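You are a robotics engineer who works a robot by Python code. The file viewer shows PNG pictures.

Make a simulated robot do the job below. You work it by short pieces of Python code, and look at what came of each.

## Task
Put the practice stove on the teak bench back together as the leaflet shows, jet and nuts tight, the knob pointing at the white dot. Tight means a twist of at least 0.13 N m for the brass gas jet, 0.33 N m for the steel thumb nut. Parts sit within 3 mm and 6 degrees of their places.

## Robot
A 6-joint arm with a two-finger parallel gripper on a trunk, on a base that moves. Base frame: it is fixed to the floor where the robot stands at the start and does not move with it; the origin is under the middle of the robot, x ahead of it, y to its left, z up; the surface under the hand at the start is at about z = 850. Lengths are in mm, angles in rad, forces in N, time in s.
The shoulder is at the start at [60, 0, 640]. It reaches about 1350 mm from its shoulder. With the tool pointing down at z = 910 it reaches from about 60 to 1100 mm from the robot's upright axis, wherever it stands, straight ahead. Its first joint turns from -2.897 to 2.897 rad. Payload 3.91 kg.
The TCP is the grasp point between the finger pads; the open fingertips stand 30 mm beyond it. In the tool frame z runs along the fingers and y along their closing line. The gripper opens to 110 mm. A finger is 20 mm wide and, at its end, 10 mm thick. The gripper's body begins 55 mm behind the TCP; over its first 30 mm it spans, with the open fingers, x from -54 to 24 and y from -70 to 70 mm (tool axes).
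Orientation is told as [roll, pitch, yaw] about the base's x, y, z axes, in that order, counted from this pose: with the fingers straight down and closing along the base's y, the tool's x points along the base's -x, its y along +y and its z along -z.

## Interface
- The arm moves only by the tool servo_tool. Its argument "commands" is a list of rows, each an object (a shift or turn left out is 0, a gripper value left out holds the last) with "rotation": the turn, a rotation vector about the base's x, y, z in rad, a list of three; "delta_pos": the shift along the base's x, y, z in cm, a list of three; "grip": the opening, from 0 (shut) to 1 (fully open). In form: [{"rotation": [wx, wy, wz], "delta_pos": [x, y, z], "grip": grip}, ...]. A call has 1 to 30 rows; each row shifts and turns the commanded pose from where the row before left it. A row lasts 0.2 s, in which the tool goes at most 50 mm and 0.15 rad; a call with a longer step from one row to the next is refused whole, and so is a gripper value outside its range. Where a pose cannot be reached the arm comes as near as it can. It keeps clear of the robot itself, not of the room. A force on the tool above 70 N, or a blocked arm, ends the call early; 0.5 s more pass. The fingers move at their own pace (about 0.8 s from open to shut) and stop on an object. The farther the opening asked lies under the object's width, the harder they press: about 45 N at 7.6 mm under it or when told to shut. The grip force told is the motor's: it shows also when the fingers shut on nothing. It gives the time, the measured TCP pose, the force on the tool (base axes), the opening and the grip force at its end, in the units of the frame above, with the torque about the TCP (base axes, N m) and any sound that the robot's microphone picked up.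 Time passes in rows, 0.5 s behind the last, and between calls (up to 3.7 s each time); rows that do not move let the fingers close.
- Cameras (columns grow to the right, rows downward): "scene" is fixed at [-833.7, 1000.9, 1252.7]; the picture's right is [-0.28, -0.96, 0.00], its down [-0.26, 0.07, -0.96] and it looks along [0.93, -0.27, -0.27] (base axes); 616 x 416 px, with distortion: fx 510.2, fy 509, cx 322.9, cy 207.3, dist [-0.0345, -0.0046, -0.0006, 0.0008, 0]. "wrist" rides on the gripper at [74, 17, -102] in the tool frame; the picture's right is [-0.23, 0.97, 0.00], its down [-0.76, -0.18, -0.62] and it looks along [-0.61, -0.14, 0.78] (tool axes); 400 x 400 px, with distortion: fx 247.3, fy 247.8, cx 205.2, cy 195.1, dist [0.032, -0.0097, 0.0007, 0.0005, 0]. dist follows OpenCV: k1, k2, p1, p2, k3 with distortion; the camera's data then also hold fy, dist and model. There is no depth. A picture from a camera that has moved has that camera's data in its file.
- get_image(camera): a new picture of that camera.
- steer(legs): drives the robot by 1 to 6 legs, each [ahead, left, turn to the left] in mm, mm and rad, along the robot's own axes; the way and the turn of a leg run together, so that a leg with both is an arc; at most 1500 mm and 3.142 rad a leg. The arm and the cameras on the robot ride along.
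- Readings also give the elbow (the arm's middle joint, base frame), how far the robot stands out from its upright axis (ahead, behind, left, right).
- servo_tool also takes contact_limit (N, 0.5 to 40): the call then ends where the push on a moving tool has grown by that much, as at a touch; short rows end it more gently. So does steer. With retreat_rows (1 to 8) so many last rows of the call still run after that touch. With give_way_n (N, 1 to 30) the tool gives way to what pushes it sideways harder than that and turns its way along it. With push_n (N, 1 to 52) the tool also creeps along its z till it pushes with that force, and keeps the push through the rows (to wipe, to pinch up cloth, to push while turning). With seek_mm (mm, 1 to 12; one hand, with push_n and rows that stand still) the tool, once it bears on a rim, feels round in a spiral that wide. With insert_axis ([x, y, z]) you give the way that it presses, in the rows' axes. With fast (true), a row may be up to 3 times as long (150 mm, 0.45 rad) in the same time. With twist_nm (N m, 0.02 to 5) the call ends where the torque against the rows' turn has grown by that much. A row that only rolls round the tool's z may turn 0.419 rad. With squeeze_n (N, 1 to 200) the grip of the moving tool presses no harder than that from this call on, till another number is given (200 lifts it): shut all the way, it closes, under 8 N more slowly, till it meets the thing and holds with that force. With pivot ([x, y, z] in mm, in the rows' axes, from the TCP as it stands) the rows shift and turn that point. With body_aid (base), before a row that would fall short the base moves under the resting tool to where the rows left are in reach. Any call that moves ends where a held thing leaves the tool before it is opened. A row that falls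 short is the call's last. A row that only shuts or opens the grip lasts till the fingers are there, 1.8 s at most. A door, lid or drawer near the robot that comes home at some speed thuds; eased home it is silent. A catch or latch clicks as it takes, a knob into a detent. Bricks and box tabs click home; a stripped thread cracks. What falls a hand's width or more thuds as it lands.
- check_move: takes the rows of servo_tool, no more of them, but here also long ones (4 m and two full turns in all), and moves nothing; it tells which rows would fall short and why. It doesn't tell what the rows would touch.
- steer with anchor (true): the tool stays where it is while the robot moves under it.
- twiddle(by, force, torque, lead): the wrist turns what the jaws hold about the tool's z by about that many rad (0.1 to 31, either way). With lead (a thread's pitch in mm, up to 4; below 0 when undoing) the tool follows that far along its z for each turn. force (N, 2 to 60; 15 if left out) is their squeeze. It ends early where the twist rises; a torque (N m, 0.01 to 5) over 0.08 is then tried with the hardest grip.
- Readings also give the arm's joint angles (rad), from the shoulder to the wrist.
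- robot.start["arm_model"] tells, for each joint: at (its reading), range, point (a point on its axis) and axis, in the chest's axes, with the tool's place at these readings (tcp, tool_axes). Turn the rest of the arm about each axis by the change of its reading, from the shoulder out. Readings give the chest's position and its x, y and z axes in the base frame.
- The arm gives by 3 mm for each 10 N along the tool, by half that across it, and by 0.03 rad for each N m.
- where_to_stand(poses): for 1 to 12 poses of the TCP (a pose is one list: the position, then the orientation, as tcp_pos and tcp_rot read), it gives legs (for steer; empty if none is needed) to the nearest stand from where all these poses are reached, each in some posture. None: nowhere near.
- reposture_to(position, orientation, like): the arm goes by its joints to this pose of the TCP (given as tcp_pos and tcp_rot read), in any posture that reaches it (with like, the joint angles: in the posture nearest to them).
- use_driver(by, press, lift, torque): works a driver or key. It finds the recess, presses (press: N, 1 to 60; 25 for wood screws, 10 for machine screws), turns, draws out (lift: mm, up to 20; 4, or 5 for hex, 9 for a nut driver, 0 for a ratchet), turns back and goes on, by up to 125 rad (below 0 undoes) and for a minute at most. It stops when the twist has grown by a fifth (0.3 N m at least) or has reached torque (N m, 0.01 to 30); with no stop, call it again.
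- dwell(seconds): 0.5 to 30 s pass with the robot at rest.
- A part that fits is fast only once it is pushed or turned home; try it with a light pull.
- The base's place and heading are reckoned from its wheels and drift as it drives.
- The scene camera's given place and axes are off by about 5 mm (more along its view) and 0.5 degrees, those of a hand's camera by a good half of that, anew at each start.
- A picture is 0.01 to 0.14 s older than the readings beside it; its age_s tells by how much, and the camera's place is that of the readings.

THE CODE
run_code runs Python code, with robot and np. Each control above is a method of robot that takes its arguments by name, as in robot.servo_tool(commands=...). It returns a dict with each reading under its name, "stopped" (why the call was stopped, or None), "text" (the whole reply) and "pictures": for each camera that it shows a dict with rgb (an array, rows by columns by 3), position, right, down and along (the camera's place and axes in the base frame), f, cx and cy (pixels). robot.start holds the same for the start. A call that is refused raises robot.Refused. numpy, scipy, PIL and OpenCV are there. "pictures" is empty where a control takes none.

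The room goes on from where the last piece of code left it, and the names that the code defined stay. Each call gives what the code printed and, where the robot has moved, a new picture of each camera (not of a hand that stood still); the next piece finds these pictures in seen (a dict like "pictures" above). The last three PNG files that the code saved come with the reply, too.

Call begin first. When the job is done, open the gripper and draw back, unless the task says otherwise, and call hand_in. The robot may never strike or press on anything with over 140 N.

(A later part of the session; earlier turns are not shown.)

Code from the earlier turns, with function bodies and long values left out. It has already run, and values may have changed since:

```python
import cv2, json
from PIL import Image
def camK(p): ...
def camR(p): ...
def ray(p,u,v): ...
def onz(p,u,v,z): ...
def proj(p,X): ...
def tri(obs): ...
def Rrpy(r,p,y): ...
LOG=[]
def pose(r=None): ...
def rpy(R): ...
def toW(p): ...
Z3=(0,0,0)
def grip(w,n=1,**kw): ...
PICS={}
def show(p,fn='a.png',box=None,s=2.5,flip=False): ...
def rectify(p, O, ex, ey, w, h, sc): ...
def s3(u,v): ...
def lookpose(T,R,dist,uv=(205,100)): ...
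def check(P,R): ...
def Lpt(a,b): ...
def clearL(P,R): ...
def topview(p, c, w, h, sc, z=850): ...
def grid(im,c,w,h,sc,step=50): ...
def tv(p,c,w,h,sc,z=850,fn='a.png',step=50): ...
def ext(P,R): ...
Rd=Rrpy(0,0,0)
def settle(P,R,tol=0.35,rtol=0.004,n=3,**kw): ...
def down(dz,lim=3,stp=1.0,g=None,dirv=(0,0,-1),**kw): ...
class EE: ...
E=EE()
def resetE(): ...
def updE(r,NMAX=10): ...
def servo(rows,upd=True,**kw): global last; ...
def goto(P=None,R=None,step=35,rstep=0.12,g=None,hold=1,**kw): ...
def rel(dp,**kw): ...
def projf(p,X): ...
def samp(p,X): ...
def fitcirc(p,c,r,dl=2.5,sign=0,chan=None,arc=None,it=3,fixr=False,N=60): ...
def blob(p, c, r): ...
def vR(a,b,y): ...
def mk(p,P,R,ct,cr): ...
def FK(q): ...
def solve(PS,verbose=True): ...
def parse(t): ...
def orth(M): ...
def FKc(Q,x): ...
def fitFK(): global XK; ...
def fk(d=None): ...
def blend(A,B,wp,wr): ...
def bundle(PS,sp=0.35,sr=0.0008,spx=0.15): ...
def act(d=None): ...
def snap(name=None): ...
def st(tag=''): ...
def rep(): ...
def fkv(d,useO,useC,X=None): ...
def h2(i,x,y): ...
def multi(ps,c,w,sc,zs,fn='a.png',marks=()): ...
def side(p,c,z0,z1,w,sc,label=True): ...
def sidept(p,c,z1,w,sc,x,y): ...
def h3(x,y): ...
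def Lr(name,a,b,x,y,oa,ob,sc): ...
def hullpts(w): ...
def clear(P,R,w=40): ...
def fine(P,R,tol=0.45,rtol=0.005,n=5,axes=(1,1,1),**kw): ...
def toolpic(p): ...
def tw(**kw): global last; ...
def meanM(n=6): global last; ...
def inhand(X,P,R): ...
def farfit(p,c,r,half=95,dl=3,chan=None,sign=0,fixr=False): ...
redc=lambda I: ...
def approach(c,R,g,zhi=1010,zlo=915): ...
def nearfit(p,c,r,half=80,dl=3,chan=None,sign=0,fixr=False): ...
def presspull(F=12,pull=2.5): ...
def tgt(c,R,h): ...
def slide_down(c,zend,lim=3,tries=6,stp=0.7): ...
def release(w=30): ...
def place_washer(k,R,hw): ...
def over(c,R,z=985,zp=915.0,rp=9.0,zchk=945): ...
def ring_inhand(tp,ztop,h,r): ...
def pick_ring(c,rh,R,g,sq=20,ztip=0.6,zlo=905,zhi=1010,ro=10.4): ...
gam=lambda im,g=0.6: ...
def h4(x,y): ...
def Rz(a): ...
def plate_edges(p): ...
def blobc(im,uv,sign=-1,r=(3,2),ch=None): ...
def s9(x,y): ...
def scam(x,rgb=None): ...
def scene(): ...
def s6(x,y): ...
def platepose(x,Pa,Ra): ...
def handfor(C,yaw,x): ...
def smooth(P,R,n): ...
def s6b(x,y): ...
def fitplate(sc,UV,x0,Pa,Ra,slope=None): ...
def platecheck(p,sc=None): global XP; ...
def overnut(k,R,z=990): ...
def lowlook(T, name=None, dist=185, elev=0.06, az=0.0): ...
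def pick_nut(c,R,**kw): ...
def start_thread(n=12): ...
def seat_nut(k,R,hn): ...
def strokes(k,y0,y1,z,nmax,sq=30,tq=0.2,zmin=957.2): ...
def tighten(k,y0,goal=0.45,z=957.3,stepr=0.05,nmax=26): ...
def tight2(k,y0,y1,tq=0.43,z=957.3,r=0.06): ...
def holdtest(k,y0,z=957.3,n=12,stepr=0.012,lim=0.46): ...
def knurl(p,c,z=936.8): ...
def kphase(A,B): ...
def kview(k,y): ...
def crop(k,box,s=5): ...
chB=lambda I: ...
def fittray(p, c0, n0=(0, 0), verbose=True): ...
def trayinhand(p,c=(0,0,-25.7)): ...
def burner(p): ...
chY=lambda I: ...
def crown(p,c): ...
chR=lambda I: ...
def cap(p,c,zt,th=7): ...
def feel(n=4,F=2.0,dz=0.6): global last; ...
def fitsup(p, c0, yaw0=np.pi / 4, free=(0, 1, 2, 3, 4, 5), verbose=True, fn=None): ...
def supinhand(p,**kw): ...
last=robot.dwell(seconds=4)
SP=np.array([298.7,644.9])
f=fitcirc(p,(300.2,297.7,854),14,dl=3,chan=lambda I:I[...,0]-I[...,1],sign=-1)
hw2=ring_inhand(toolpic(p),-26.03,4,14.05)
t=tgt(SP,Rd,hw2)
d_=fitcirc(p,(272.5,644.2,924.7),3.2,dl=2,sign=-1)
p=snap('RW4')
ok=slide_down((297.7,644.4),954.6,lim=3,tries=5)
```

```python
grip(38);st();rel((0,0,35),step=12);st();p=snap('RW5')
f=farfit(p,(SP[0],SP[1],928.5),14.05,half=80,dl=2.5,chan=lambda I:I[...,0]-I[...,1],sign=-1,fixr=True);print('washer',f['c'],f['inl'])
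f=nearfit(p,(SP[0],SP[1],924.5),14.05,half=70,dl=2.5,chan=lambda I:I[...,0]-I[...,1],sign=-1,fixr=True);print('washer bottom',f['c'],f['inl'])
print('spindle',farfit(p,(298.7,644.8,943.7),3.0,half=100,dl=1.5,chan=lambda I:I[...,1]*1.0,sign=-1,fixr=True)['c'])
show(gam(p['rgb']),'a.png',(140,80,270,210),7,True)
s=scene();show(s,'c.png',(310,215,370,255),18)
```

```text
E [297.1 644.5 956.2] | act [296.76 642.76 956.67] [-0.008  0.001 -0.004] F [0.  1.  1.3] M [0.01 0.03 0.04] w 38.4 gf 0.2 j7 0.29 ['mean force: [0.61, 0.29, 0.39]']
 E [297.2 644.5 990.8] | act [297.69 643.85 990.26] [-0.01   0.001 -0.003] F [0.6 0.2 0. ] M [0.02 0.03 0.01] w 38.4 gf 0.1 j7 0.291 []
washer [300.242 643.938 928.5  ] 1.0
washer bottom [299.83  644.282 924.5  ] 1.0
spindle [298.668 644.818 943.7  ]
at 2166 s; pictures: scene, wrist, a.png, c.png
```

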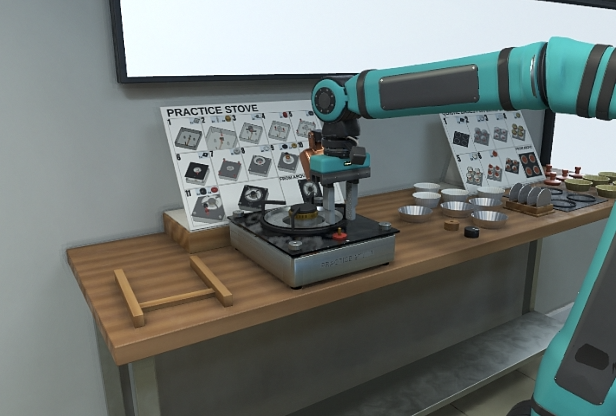

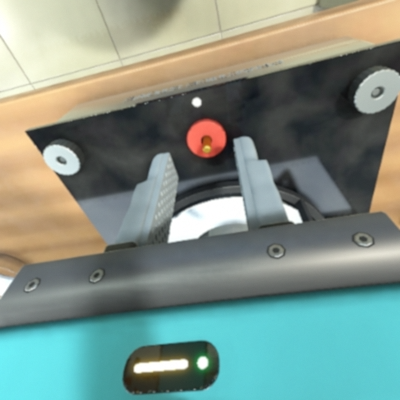

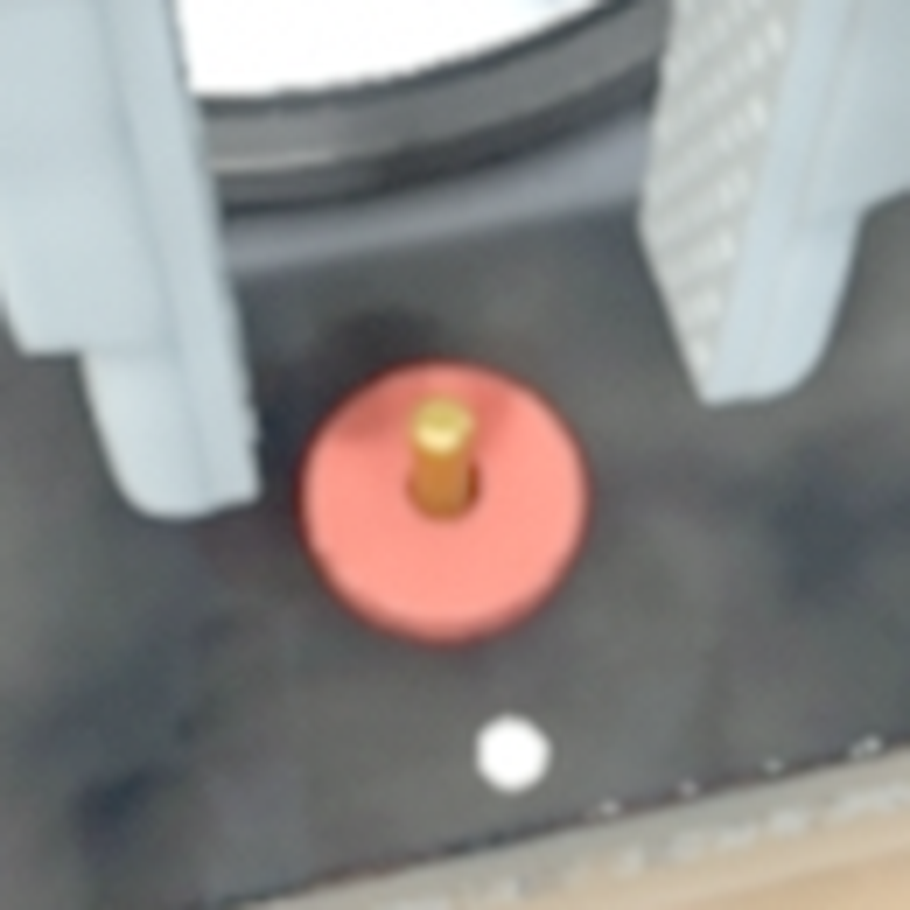

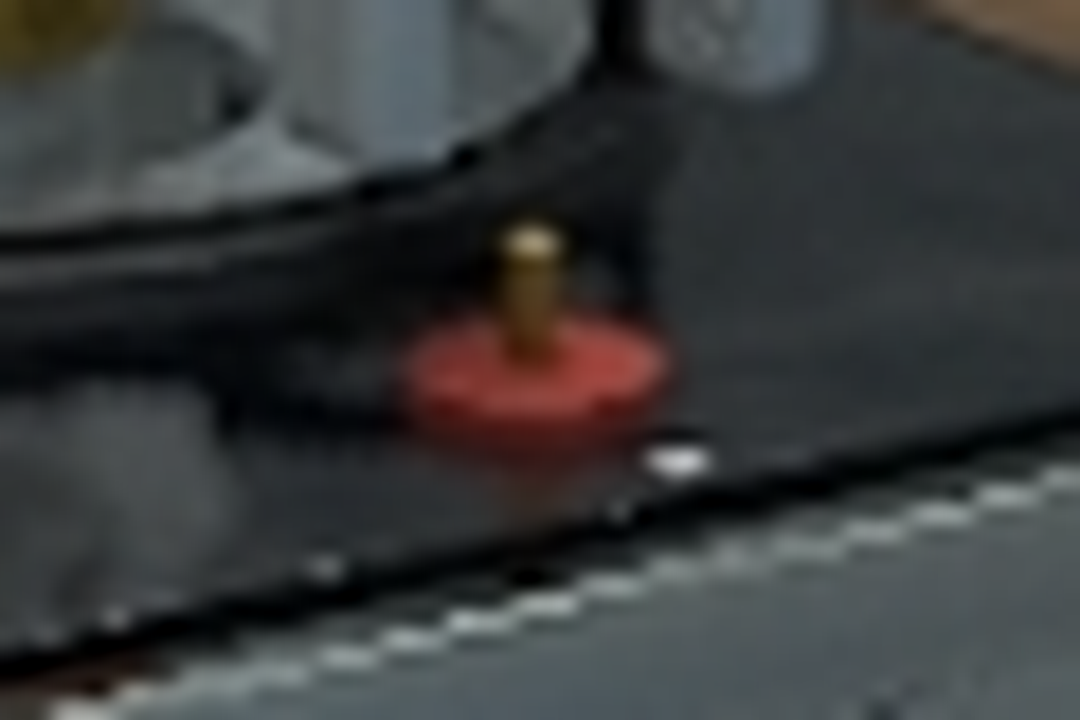

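```python
Rk=Rrpy(0,0,0.113)
goto((298,645,1015),Rd,g=48);goto((305.5,244.5,1010),Rk);goto((305.5,244.5,925),Rk,step=20,hold=2);print(fine((305.5,244.5,915),Rk,axes=(1,1,0.3)));st()
p=snap('KN2')
def knob(p,c,zt,h=22,r=17,chan=chR,sign=1):
    f=farfit(p,(c[0],c[1],zt),r,half=80,dl=2.5,chan=chan,sign=sign,fixr=True);g=nearfit(p,(c[0],c[1],zt-h),r,half=65,dl=2.5,chan=chan,sign=sign,fixr=True)
    print('knob far',f['c'].round(2),round(f['inl'],2),'near',g['c'].round(2),round(g['inl'],2));return f['c'][:2],g['c'][:2]
def line(p,c,zt):
    g=np.arange(-19,19,0.1);X=np.stack(np.meshgrid(g,g,indexing='ij'),-1);m=np.hypot(X[...,0],X[...,1])<18.5
    I,uv=samp(p,np.concatenate([X+np.array(c[:2]),np.full(X.shape[:2]+(1,),zt)],-1));B=I.min(-1)
    bg=np.median(B[np.hypot(X[...,0],X[...,1])<14]);top=B[m].max();W=(B>(bg+top)/2)&m
    n,lab=cv2.connectedComponents(W.astype(np.uint8));k=1+np.argmax([(lab==i).sum() for i in range(1,n)]);Q=X[lab==k]
    mu=Q.mean(0);ev,V=np.linalg.eigh(np.cov(Q.T));u=V[:,1]*np.sign(V[:,1]@mu);s_=(Q-mu)@u
    print('line mid',(mu+c[:2]).round(2),'axis deg',round(np.degrees(np.arctan2(u[1],u[0]))%360,2),'radial deg',round(np.degrees(np.arctan2(mu[1],mu[0]))%360,2),'r',(mu@u+s_.min()).round(1),(mu@u+s_.max()).round(1));return mu+c[:2],u
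for z in(870,872,874):
    for q in (PICS['KN1'],PICS['RW1'],p): print(z,end=' ');line(q,np.array([305.5,244.5]),z)
for z in(871,872,873):
    f=farfit(p,(305.5,244.5,z),17,half=100,dl=2.5,chan=chR,sign=1);print(z,f['c'].round(2),round(f['r'],2),f['inl'])
knob(p,(305.5,244.5),872)
show(gam(p['rgb']),'a.png',(140,80,270,210),7,True)
```

```text
[ 0.89 -0.09  4.12]
 E [305.5 244.5 918. ] | act [306.39 244.41 919.12] [0.004 0.003 0.114] F [ 0.7  0.5 -0.2] M [-0.05  0.02  0.02] w 48.3 gf 0.1 j7 -0.724 []
870 line mid [296.96 242.32] axis deg 189.06 radial deg 194.34 r 1.5 16.0
870 line mid [296.96 242.38] axis deg 188.7 radial deg 193.97 r 1.4 16.1
870 line mid [296.84 241.99] axis deg 189.2 radial deg 196.19 r 1.5 16.3
872 line mid [296.12 242.87] axis deg 189.03 radial deg 189.83 r 2.3 16.6
872 line mid [295.94 243.41] axis deg 188.71 radial deg 186.5 r 2.3 16.8
872 line mid [295.95 242.15] axis deg 189.2 radial deg 193.81 r 2.5 17.0
874 line mid [295.26 243.43] axis deg 189.01 radial deg 185.94 r 3.2 17.3
874 line mid [294.91 244.44] axis deg 188.75 radial deg 180.35 r 3.3 17.6
874 line mid [295.05 242.32] axis deg 189.23 radial deg 191.79 r 3.4 17.8
871 [305.5  243.73 871.  ] 17.24 0.975
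872 [305.  243.8 872. ] 17.13 0.975
873 [304.48 243.87 873.  ] 17.03 0.975
knob far [305.15 243.75 872.  ] 1.0 near [306.25 243.74 850.  ] 1.0
at 2175 s; pictures: scene, wrist, a.png
```

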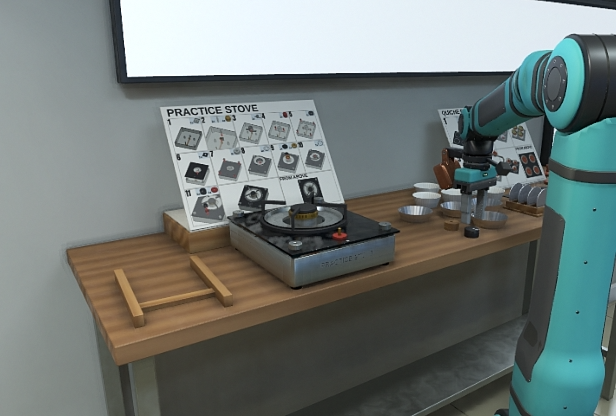

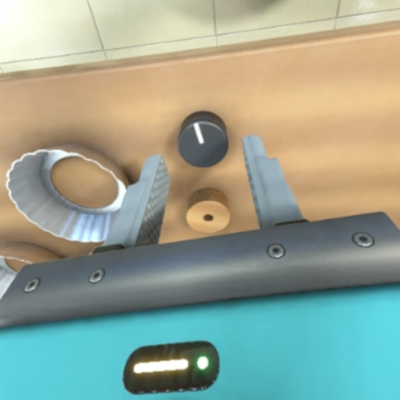

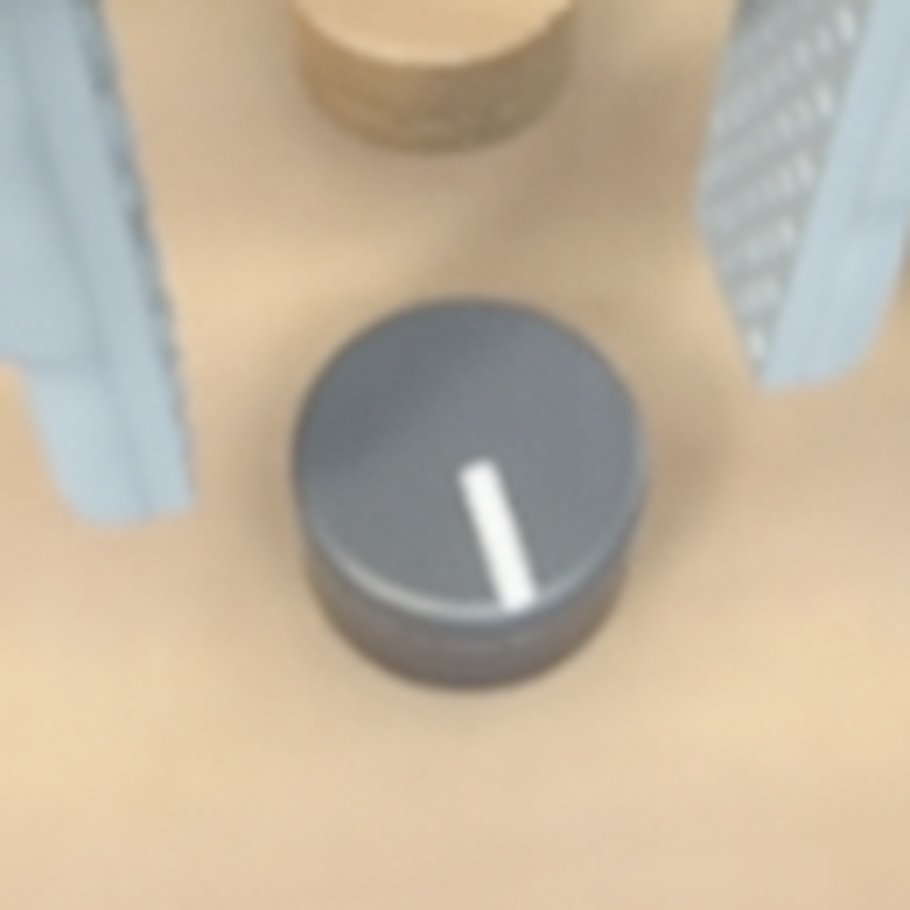

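```python
Rk=Rrpy(0,0,0.145);c=np.array([305.9,243.9])
goto((c[0]-0.5,c[1],905),Rk,step=6);print(fine((c[0],c[1],904),Rk,axes=(1,1,0.3)))
down(16,lim=3,stp=1.2);assert not last['stopped'];print(fine((c[0],c[1],886),Rk,tol=0.6,n=4));st()
grip(0,squeeze_n=40);st('grip');zg=act()[0][2];E.load=0.3
smooth(E.P+[0,0,30],E.R,8);st('lift');p=snap('KN3');tp=toolpic(p);zt=870.5-zg
a,b=knob(tp,(0,0),zt,h=20.5);m,u=line(tp,a,zt)
show(gam(p['rgb']),'a.png',(140,80,270,210),7,True)
```

```text
[-1.02 -0.16  0.38]
[-0.48 -0.1   0.26]
 E [305.8 243.6 885.2] | act [305.42 243.8  886.26] [-0.002 -0.003  0.145] F [ 0.4 -0.  -0.5] M [ 0.   -0.02 -0.01] w 48.3 gf 0.1 j7 -0.757 []
grip E [305.8 243.6 885.2] | act [305.33 243.56 885.82] [ 0.    -0.001  0.145] F [-0.6  0.5  1.2] M [0.01 0.01 0.01] w 34.8 gf 38.4 j7 -0.757 ['mean force: [-0.07, 0.12, 0.59]']
lift E [305.7 243.6 915.5] | act [305.27 243.58 916.59] [ 0.001 -0.001  0.145] F [-0.8 -0.2  0.3] M [ 0.    0.01 -0.01] w 35.2 gf 38.4 j7 -0.759 ['mean force: [0.32, -0.22, -0.31]']
knob far [ -0.32   0.64 -15.32] 1.0 near [  0.39   0.4  -35.82] 1.0
line mid [-9.54  0.27] axis deg 180.91 radial deg 182.34 r 1.7 16.6
at 2187 s; pictures: scene, wrist, a.png
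```

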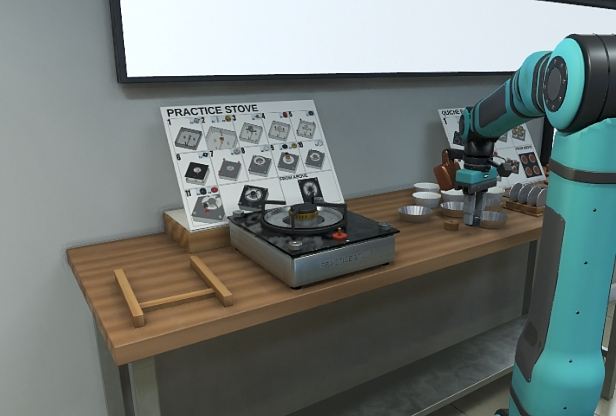

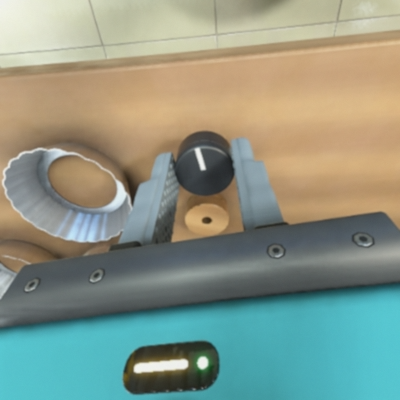

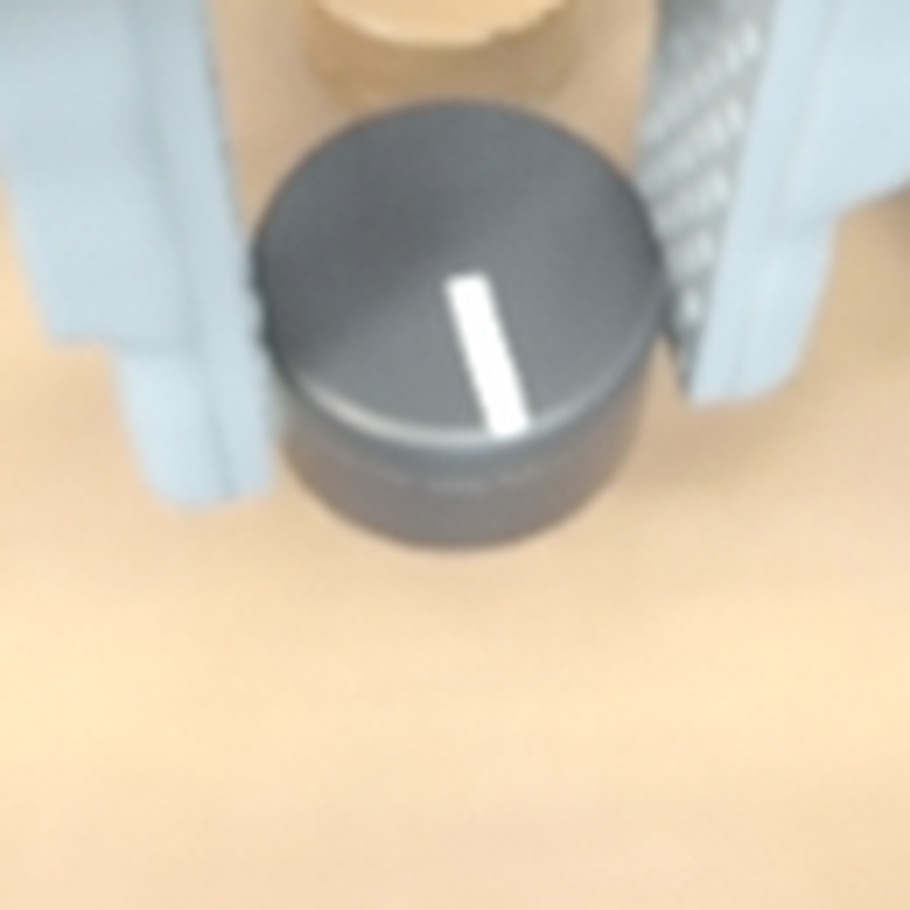

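```python
hk=np.array([0.2,0.3]);t=tgt(SP,Rd,hk)
smooth((303,244,1015),Rk,10);smooth((t[0],t[1],1015),Rd,18);smooth((t[0],t[1],998),Rd,5);st()
p=snap('KN4');d_=fitcirc(p,(272.5,644.2,924.7),3.2,dl=2,sign=-1);print('dot',d_['c']);line(toolpic(p),a,zt)
show(gam(p['rgb']),'a.png',(140,80,270,210),7,True)
smooth((t[0],t[1],986),Rd,5);print(fine((t[0],t[1],983),Rd,axes=(1,1,0.3)));st()
p=snap('KN5');d_=fitcirc(p,(272.5,644.2,924.7),3.2,dl=2,sign=-1);print('dot',d_['c'])
down(10,lim=3,stp=0.5,upd=False);st('sd')
p=snap('KN6');show(gam(p['rgb']),'b.png',(140,80,270,210),7,True)
```

```text
E [298.5 644.6 998. ] | act [298.5  644.23 998.49] [-0.001 -0.003 -0.001] F [-0.2  0.5 -1.1] M [-0.   -0.01 -0.02] w 35.2 gf 38.5 j7 0.284 ['mean force: [-0.03, 0.2, 0.09]']
dot [272.611 643.737 924.7  ]
line mid [-9.42  0.25] axis deg 181.02 radial deg 182.44 r 1.8 16.3
[0.01 0.21 1.83]
 E [298.3 645.9 984.2] | act [298.51 644.81 984.83] [-0.002 -0.001 -0.001] F [ 0.3  0.1 -0.7] M [-0.    0.02  0.02] w 35.2 gf 38.8 j7 0.286 []
dot [272.671 643.85  924.7  ]
sd E [298.3 645.9 981.4] | act [298.75 645.01 981.63] [-0.002 -0.001 -0.001] F [-0.6  1.3 -0.2] M [-0.02  0.02  0.03] w 35.2 gf 39.1 j7 0.286 ["stopped in row 9: the force on the tool changed by as much as was asked; the commanded pose now lies on the row's line, as far along as the tool got"]
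at 2202 s; pictures: scene, wrist, a.png, b.png
```

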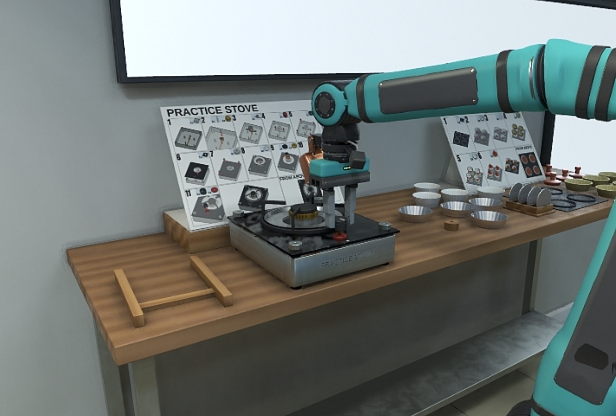

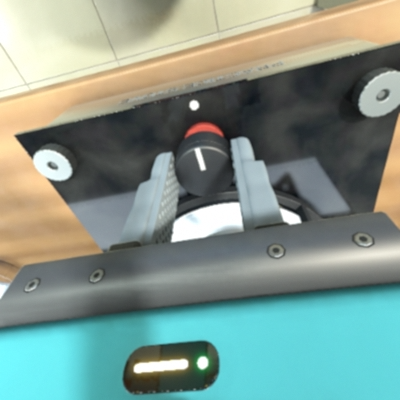

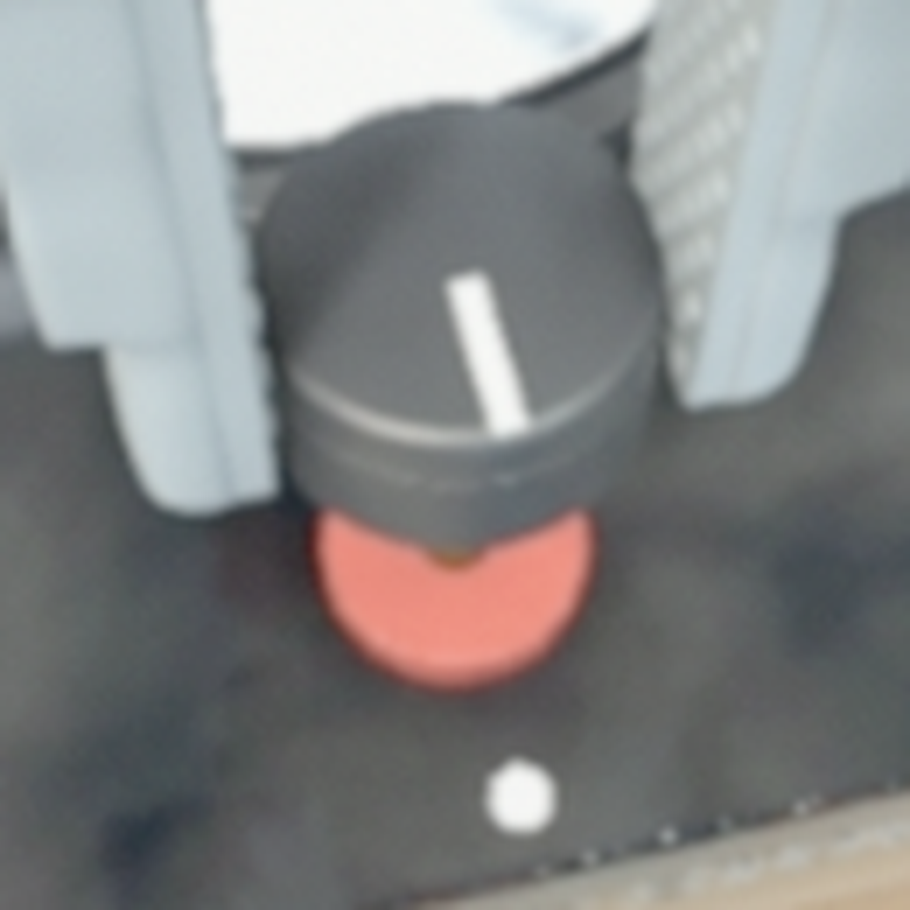

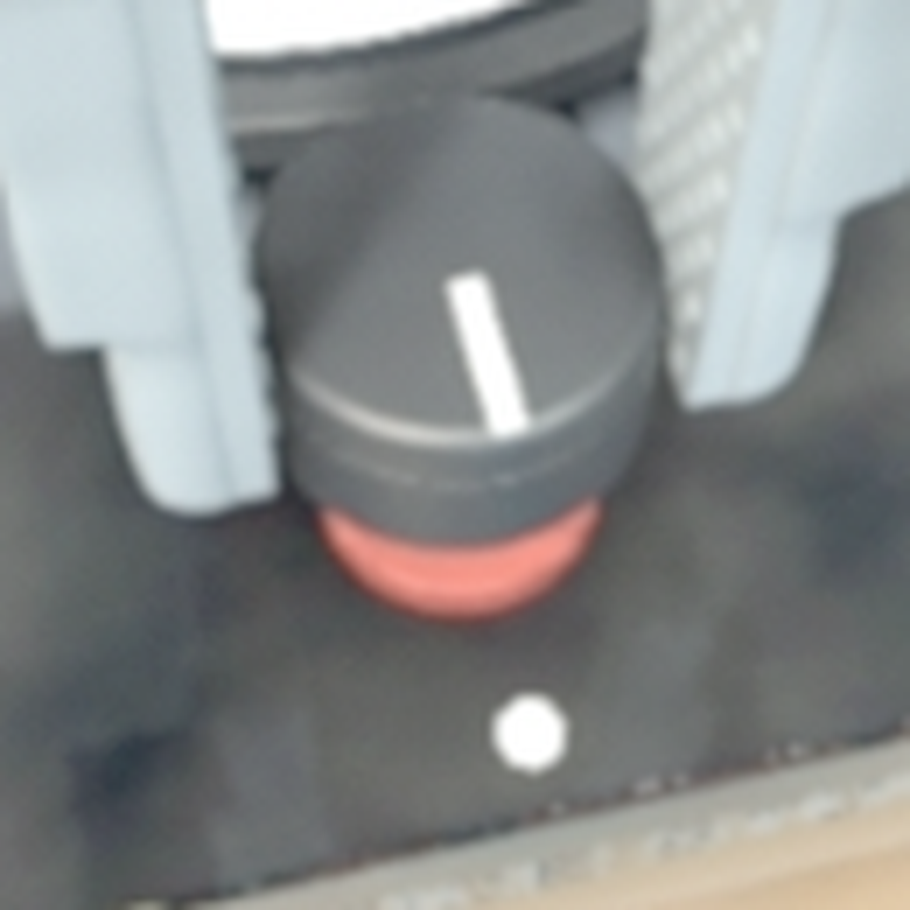

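```python
servo([((0,0,1.2),Z3,None),((-0.1,-0.8,0),Z3,None),(Z3,Z3,None),(Z3,Z3,None)],upd=False);st('up')
down(8,lim=4,stp=0.4,upd=False);st('sd')
Fm,Mm=meanM(6);print(Fm,Mm)
```

```text
up E [298.2 645.1 982.6] | act [299.22 644.98 983.1 ] [-0.002 -0.001 -0.002] F [-0.6  0.  -1. ] M [ 0.    0.   -0.04] w 35.2 gf 38.3 j7 0.286 ['mean force: [0.19, -0.03, -1.03]']
sd E [298.2 645.1 982.6] | act [297.64 643.92 981.53] [0.001 0.001 0.008] F [ 0.3 -0.2  0.7] M [ 0.    0.01 -0.02] w 35.2 gf 38.2 j7 0.274 ["stopped in row 10: the force on the tool changed by as much as was asked; the commanded pose now lies on the row's line, as far along as the tool got"]
[-1.4  0.4  0.8] [ 0.005  0.047 -0.01 ]
at 2209 s; pictures: scene, wrist
```

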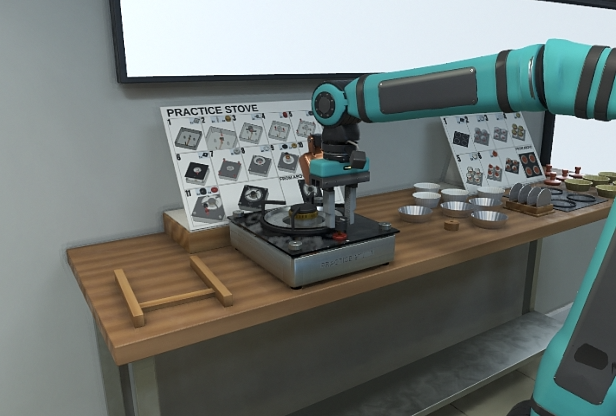

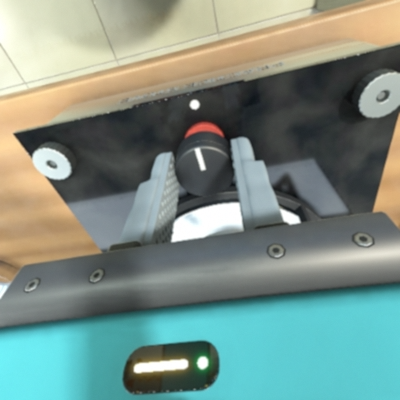

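```python
servo([(Z3,Z3,None)]*5,push_n=8,seek_mm=2);st('seek');print(last['text'][-600:])
p=snap('KN7');line(toolpic(p),a,zt);show(gam(p['rgb']),'b.png',(140,80,270,210),7,True)
```

```text
seek E [297.3 645.4 968.5] | act [297.42 644.76 969.02] [0.001 0.    0.008] F [-0.5  0.8  4. ] M [-0.06 -0.06 -0.04] w 35.2 gf 38.4 j7 0.276 ['mean force: [-1.94, 0.41, 4.56]', 'the tool went since the first touch: [-1.4, 0.0, -12.5]', 'heard: snap', 'stopped in row 5: it sank and bears again, or is held from two sides; the commanded pose is now the measured one']
[-0.04, -0.08, -0.04]
width: 35.2
gripper_force: 38.4
joint angles: [-0.246, -0.304, 0.0, 2.039, 0.0, 1.405, 0.276]
elbow: [-375.7, 393.6, 1220.6]
joints allow a turn about the tool's z of: [2.618, -3.142]
the tool went since the first touch: [-1.4, 0.0, -12.5]
robot x, y, heading: [-322.4, 451.6, 0.362]
stands out: [575.0, 305.0, 305.0, 305.0]
chest position: [-265.4, 468.7, 639.5]
chest axes: [[0.9354, 0.3536, -0.0012], [-0.3536, 0.9354, -0.0002], [0.001, 0.0006, 1.0]]
heard: snap
stopped in row 5: it sank and bears again, or is held from two sides; the commanded pose is now the measured one
line mid [-9.43  0.26] axis deg 181.03 radial deg 182.42 r 1.8 16.3
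at 2212 s; pictures: scene, wrist, b.png
```

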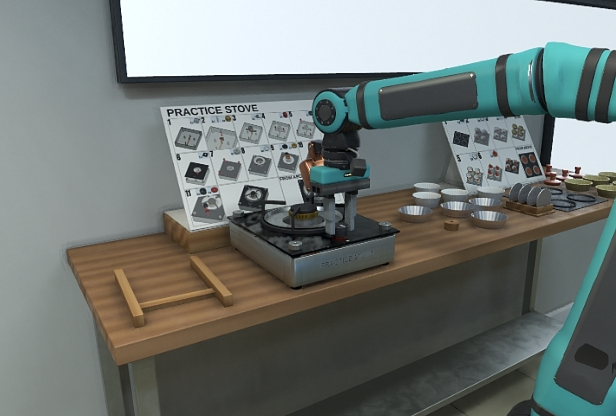

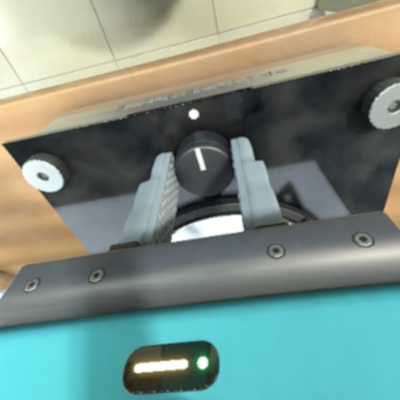

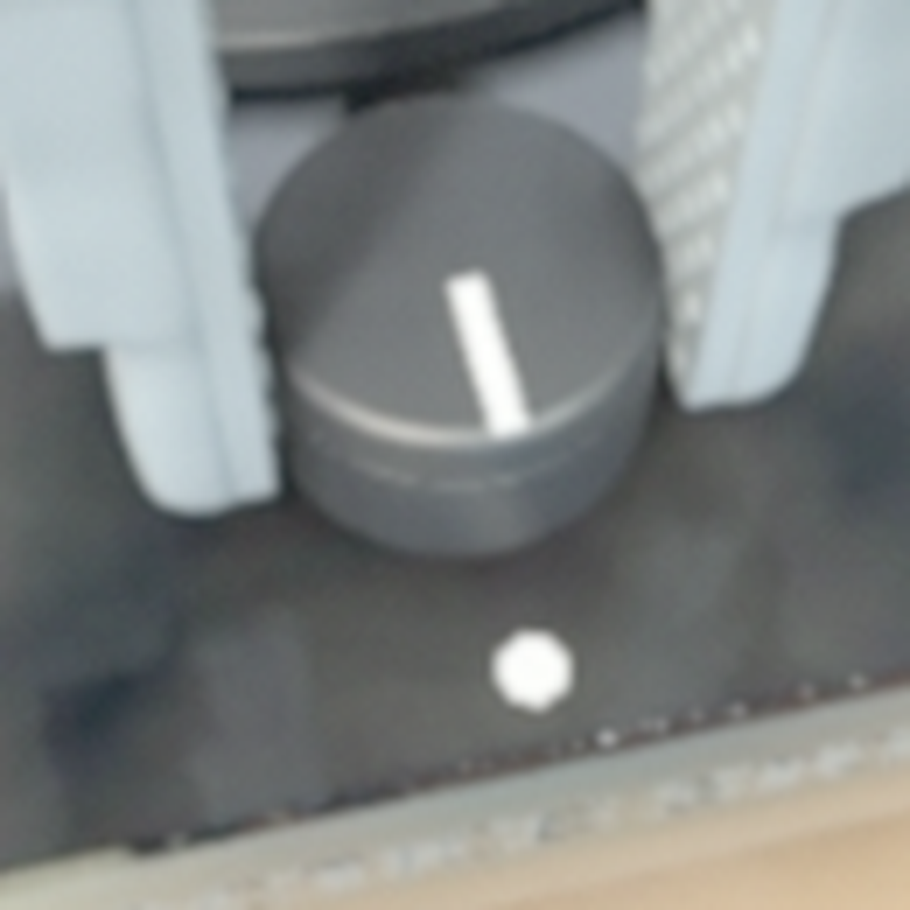

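```python
ok=presspull(12,2.5);print(ok);st()
```

```text
press E [297.3 645.4 968.5] | act [297.42 644.76 969.02] [ 0.001 -0.     0.009] F [-1.9  2.4 12.4] M [-0.04  0.03  0.03] w 35.2 gf 38.6 j7 0.274 ['mean force: [-3.35, 1.87, 10.36]']
pull E [297.3 645.4 974.4] | act [297.34 645.02 968.59] [-0.006  0.004  0.007] F [-0.4 -1.6 -2.7] M [-0.21  0.04  0.03] w 35.2 gf 38.3 j7 0.281 ['mean force: [-0.8, -2.5, -3.02]']
True
 E [297.5 645.6 968.5] | act [297.13 644.96 968.59] [-0.006  0.005  0.007] F [-2.8 -0.5 -0.5] M [-0.22  0.09  0.  ] w 35.2 gf 38.9 j7 0.281 []
at 2218 s; pictures: scene, wrist
```

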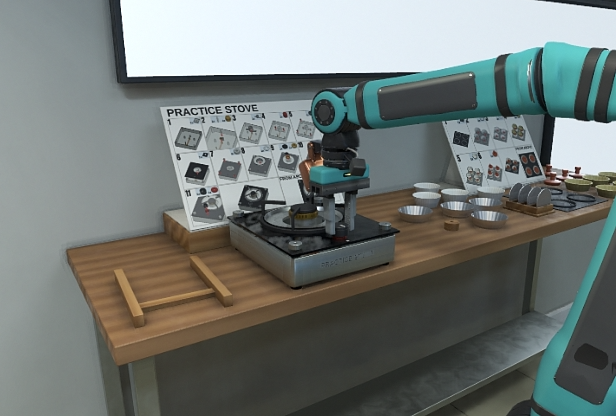

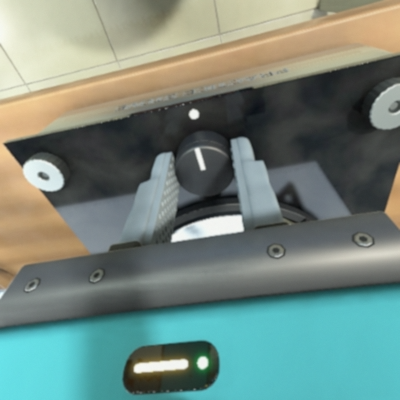

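```python
grip(50);E.load=0;st('open');rel((0,0,30),step=10);goto((305,645,1000),Rd,g=80,hold=3);p=snap('KN8')
d_=fitcirc(p,(272.5,644.2,925.3),3.2,dl=2,sign=-1);print('dot',d_['c'])
for z in (951,953): m,u=line(p,np.array([298.5,644.8]),z)
print('dir spindle->dot',np.degrees(np.arctan2(d_['c'][1]-644.8,d_['c'][0]-298.6))%360)
show(gam(p['rgb']),'a.png',(140,80,270,210),7,True)
R=Rrpy(0,-0.9,0);P=np.array([255,645,965.]);print(ext(P,R),check((255,645,1010),R),check(P,R))
```

```text
open E [297.5 645.6 968.5] | act [297.6  644.66 968.87] [0.    0.002 0.008] F [0.4 0.5 0.2] M [-0.   -0.01  0.  ] w 50.0 gf 0.1 j7 0.276 ['mean force: [-1.74, -0.96, -0.41]']
dot [272.77  644.252 925.3  ]
line mid [289.35 644.97] axis deg 181.5 radial deg 178.97 r 1.7 16.6
line mid [288.56 645.22] axis deg 181.42 radial deg 177.57 r 2.6 17.3
dir spindle->dot 181.21495129492718
(array([103., 575., 955.]), array([ 277.,  715., 1125.])) every row is in reach every row is in reach
at 2221 s; pictures: scene, wrist, a.png
```

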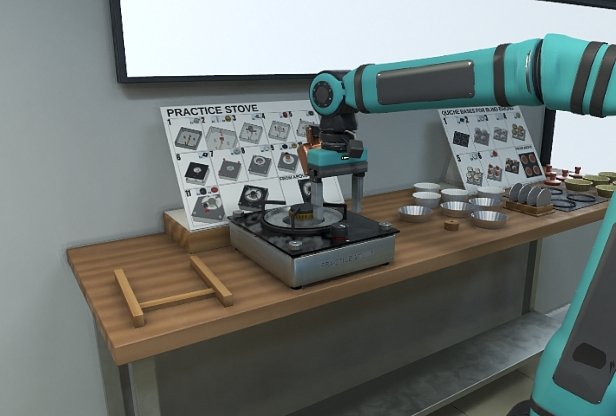

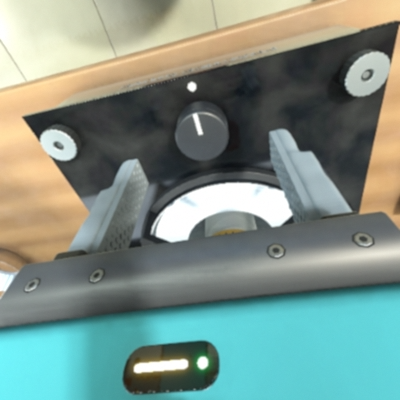

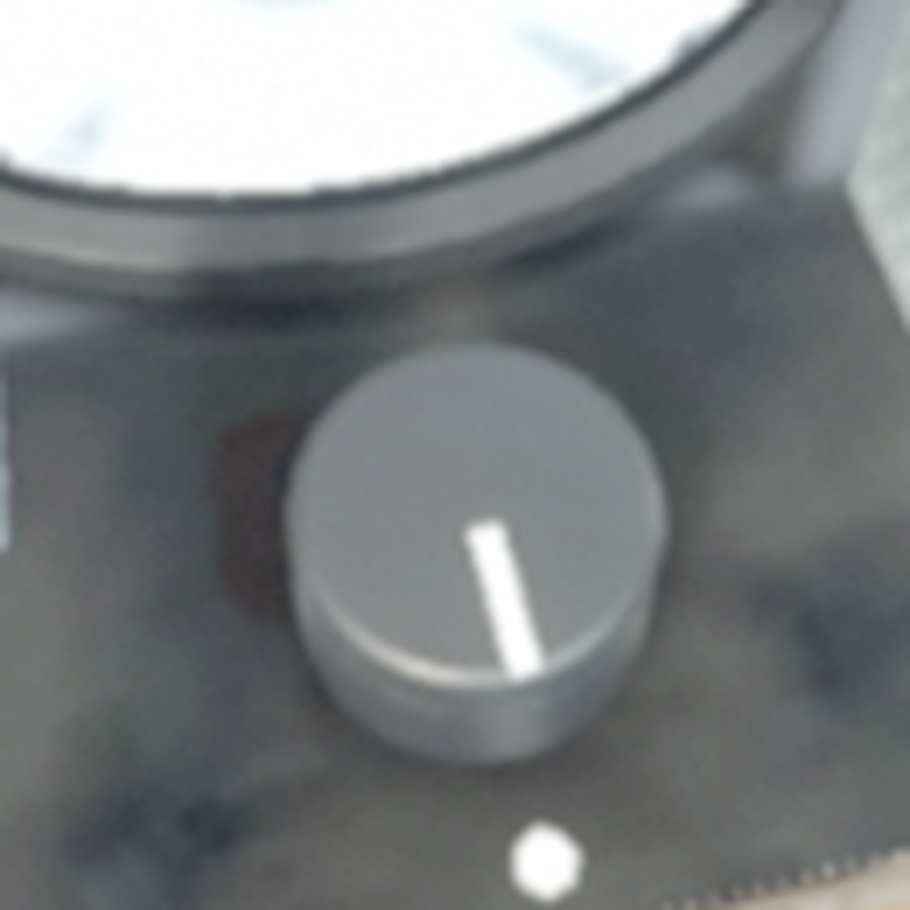

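```python
goto((255,645,1020),Rd,g=110);goto((255,645,1020),R);goto((245,645,975),R,step=10,hold=3,contact_limit=5);st();p=snap('KN9');print(p['position'])
show(gam(p['rgb']),'a.png',(0,0,400,260),3.5,True)
Image.fromarray(gam(side(p,(298.7-15,644.8),915,965,70,16))).save('b.png')
```

```text
E [245.1 645.1 975.1] | act [246.13 644.96 974.94] [ 0.002 -0.902  0.001] F [ 0.1 -0.8  0. ] M [ 0.01 -0.    0.01] w 109.8 gf 0.1 j7 0.909 ['mean force: [-0.04, -0.04, -0.13]']
[116.672 664.367 979.459]
at 2227 s; pictures: scene, wrist, a.png, b.png
```

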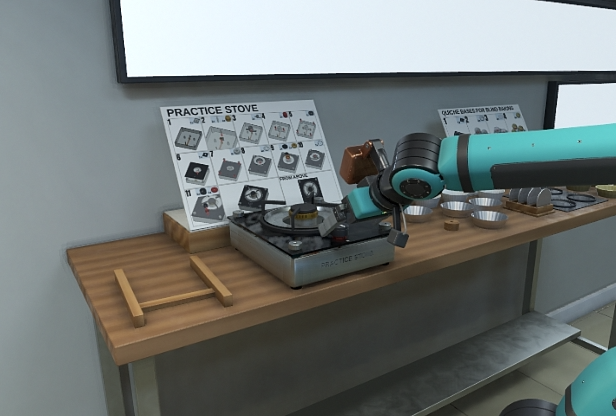

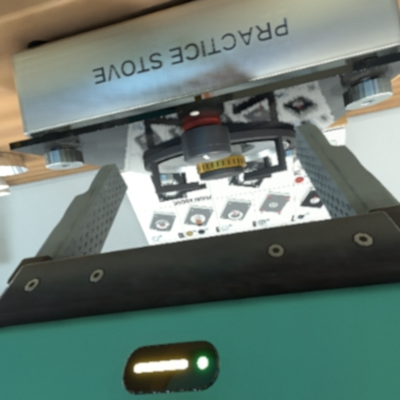

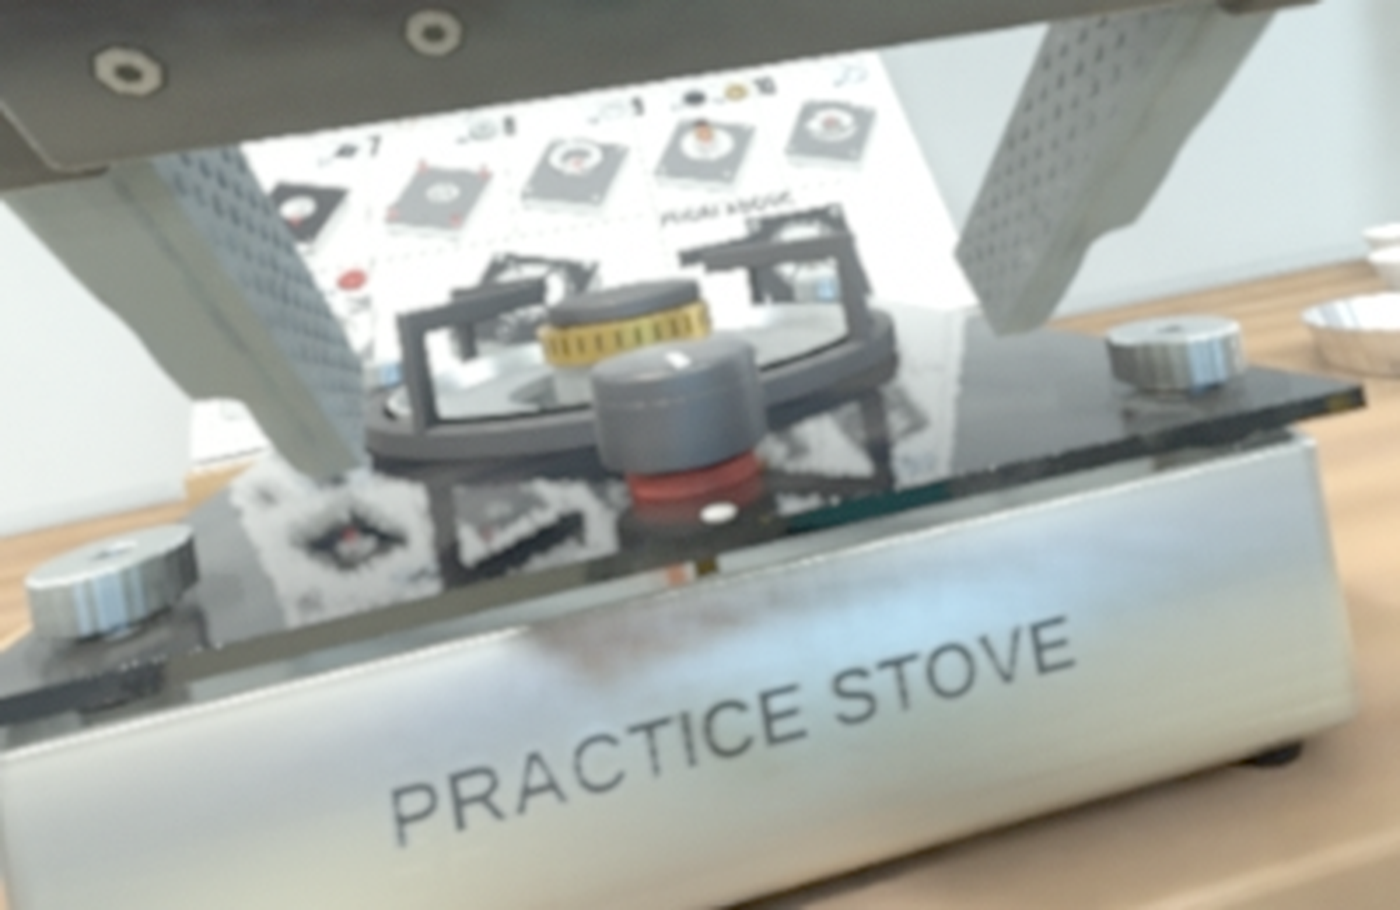

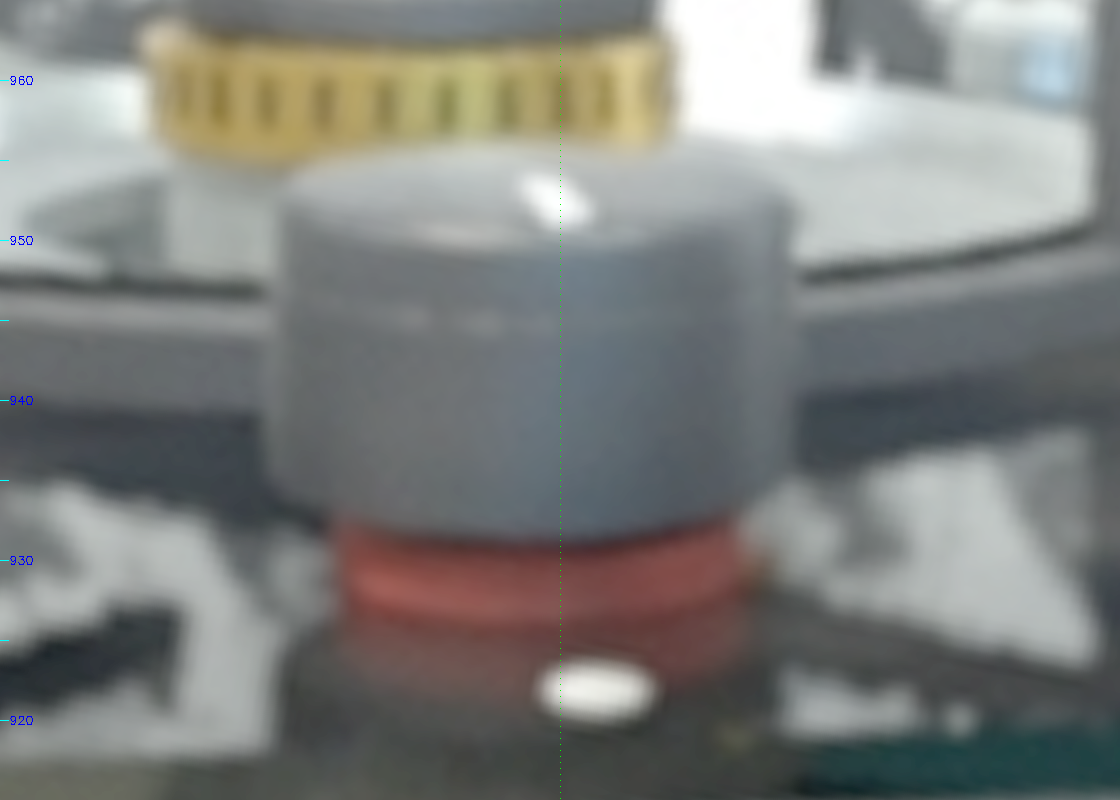

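```python
goto((245,645,1040),R,step=20);goto((300,645,1080),Rd)
P=(350,640,1130);print(check(P,Rd),clear(P,Rd,110))
goto(P,Rd,hold=3);st();p=snap('END1')
tv(p,(414,645),330,330,3,z=935,fn='a.png',step=50)
print(check((150,560,1150),Rd))
goto((150,560,1150),Rd,hold=3);st()
s=scene()
s0=robot.start['pictures']['scene']['rgb']
Image.fromarray(np.vstack([cv2.resize(q[150:340,50:616],None,fx=3,fy=3,interpolation=cv2.INTER_CUBIC) for q in(s0,s['rgb'])])).save('b.png')
print([l for t in LOG for l in t.split('\n') if l.startswith('heard')])
```

```text
every row is in reach {'leaf': 251.6, 'wall': 301.0, 'bodyz': 1166.0}
 E [ 350.1  640.  1130.1] | act [ 350.57  640.02 1130.19] [ 0.006 -0.004  0.006] F [ 0.1 -0.3 -1. ] M [-0.03 -0.01  0.  ] w 109.8 gf 0.1 j7 0.236 ['mean force: [0.04, 0.28, 0.41]']
every row is in reach
 E [ 150.1  560.  1149.9] | act [ 151.39  560.01 1148.87] [ 0.005 -0.001 -0.005] F [-0.1  0.3 -0.7] M [ 0.01 -0.01  0.  ] w 109.8 gf 0.1 j7 0.127 ['mean force: [-0.21, 0.09, 0.1]']
['heard: snap', 'heard: snap', 'heard: snap', 'heard: snap']
at 2236 s; pictures: scene, wrist, a.png, b.png
```

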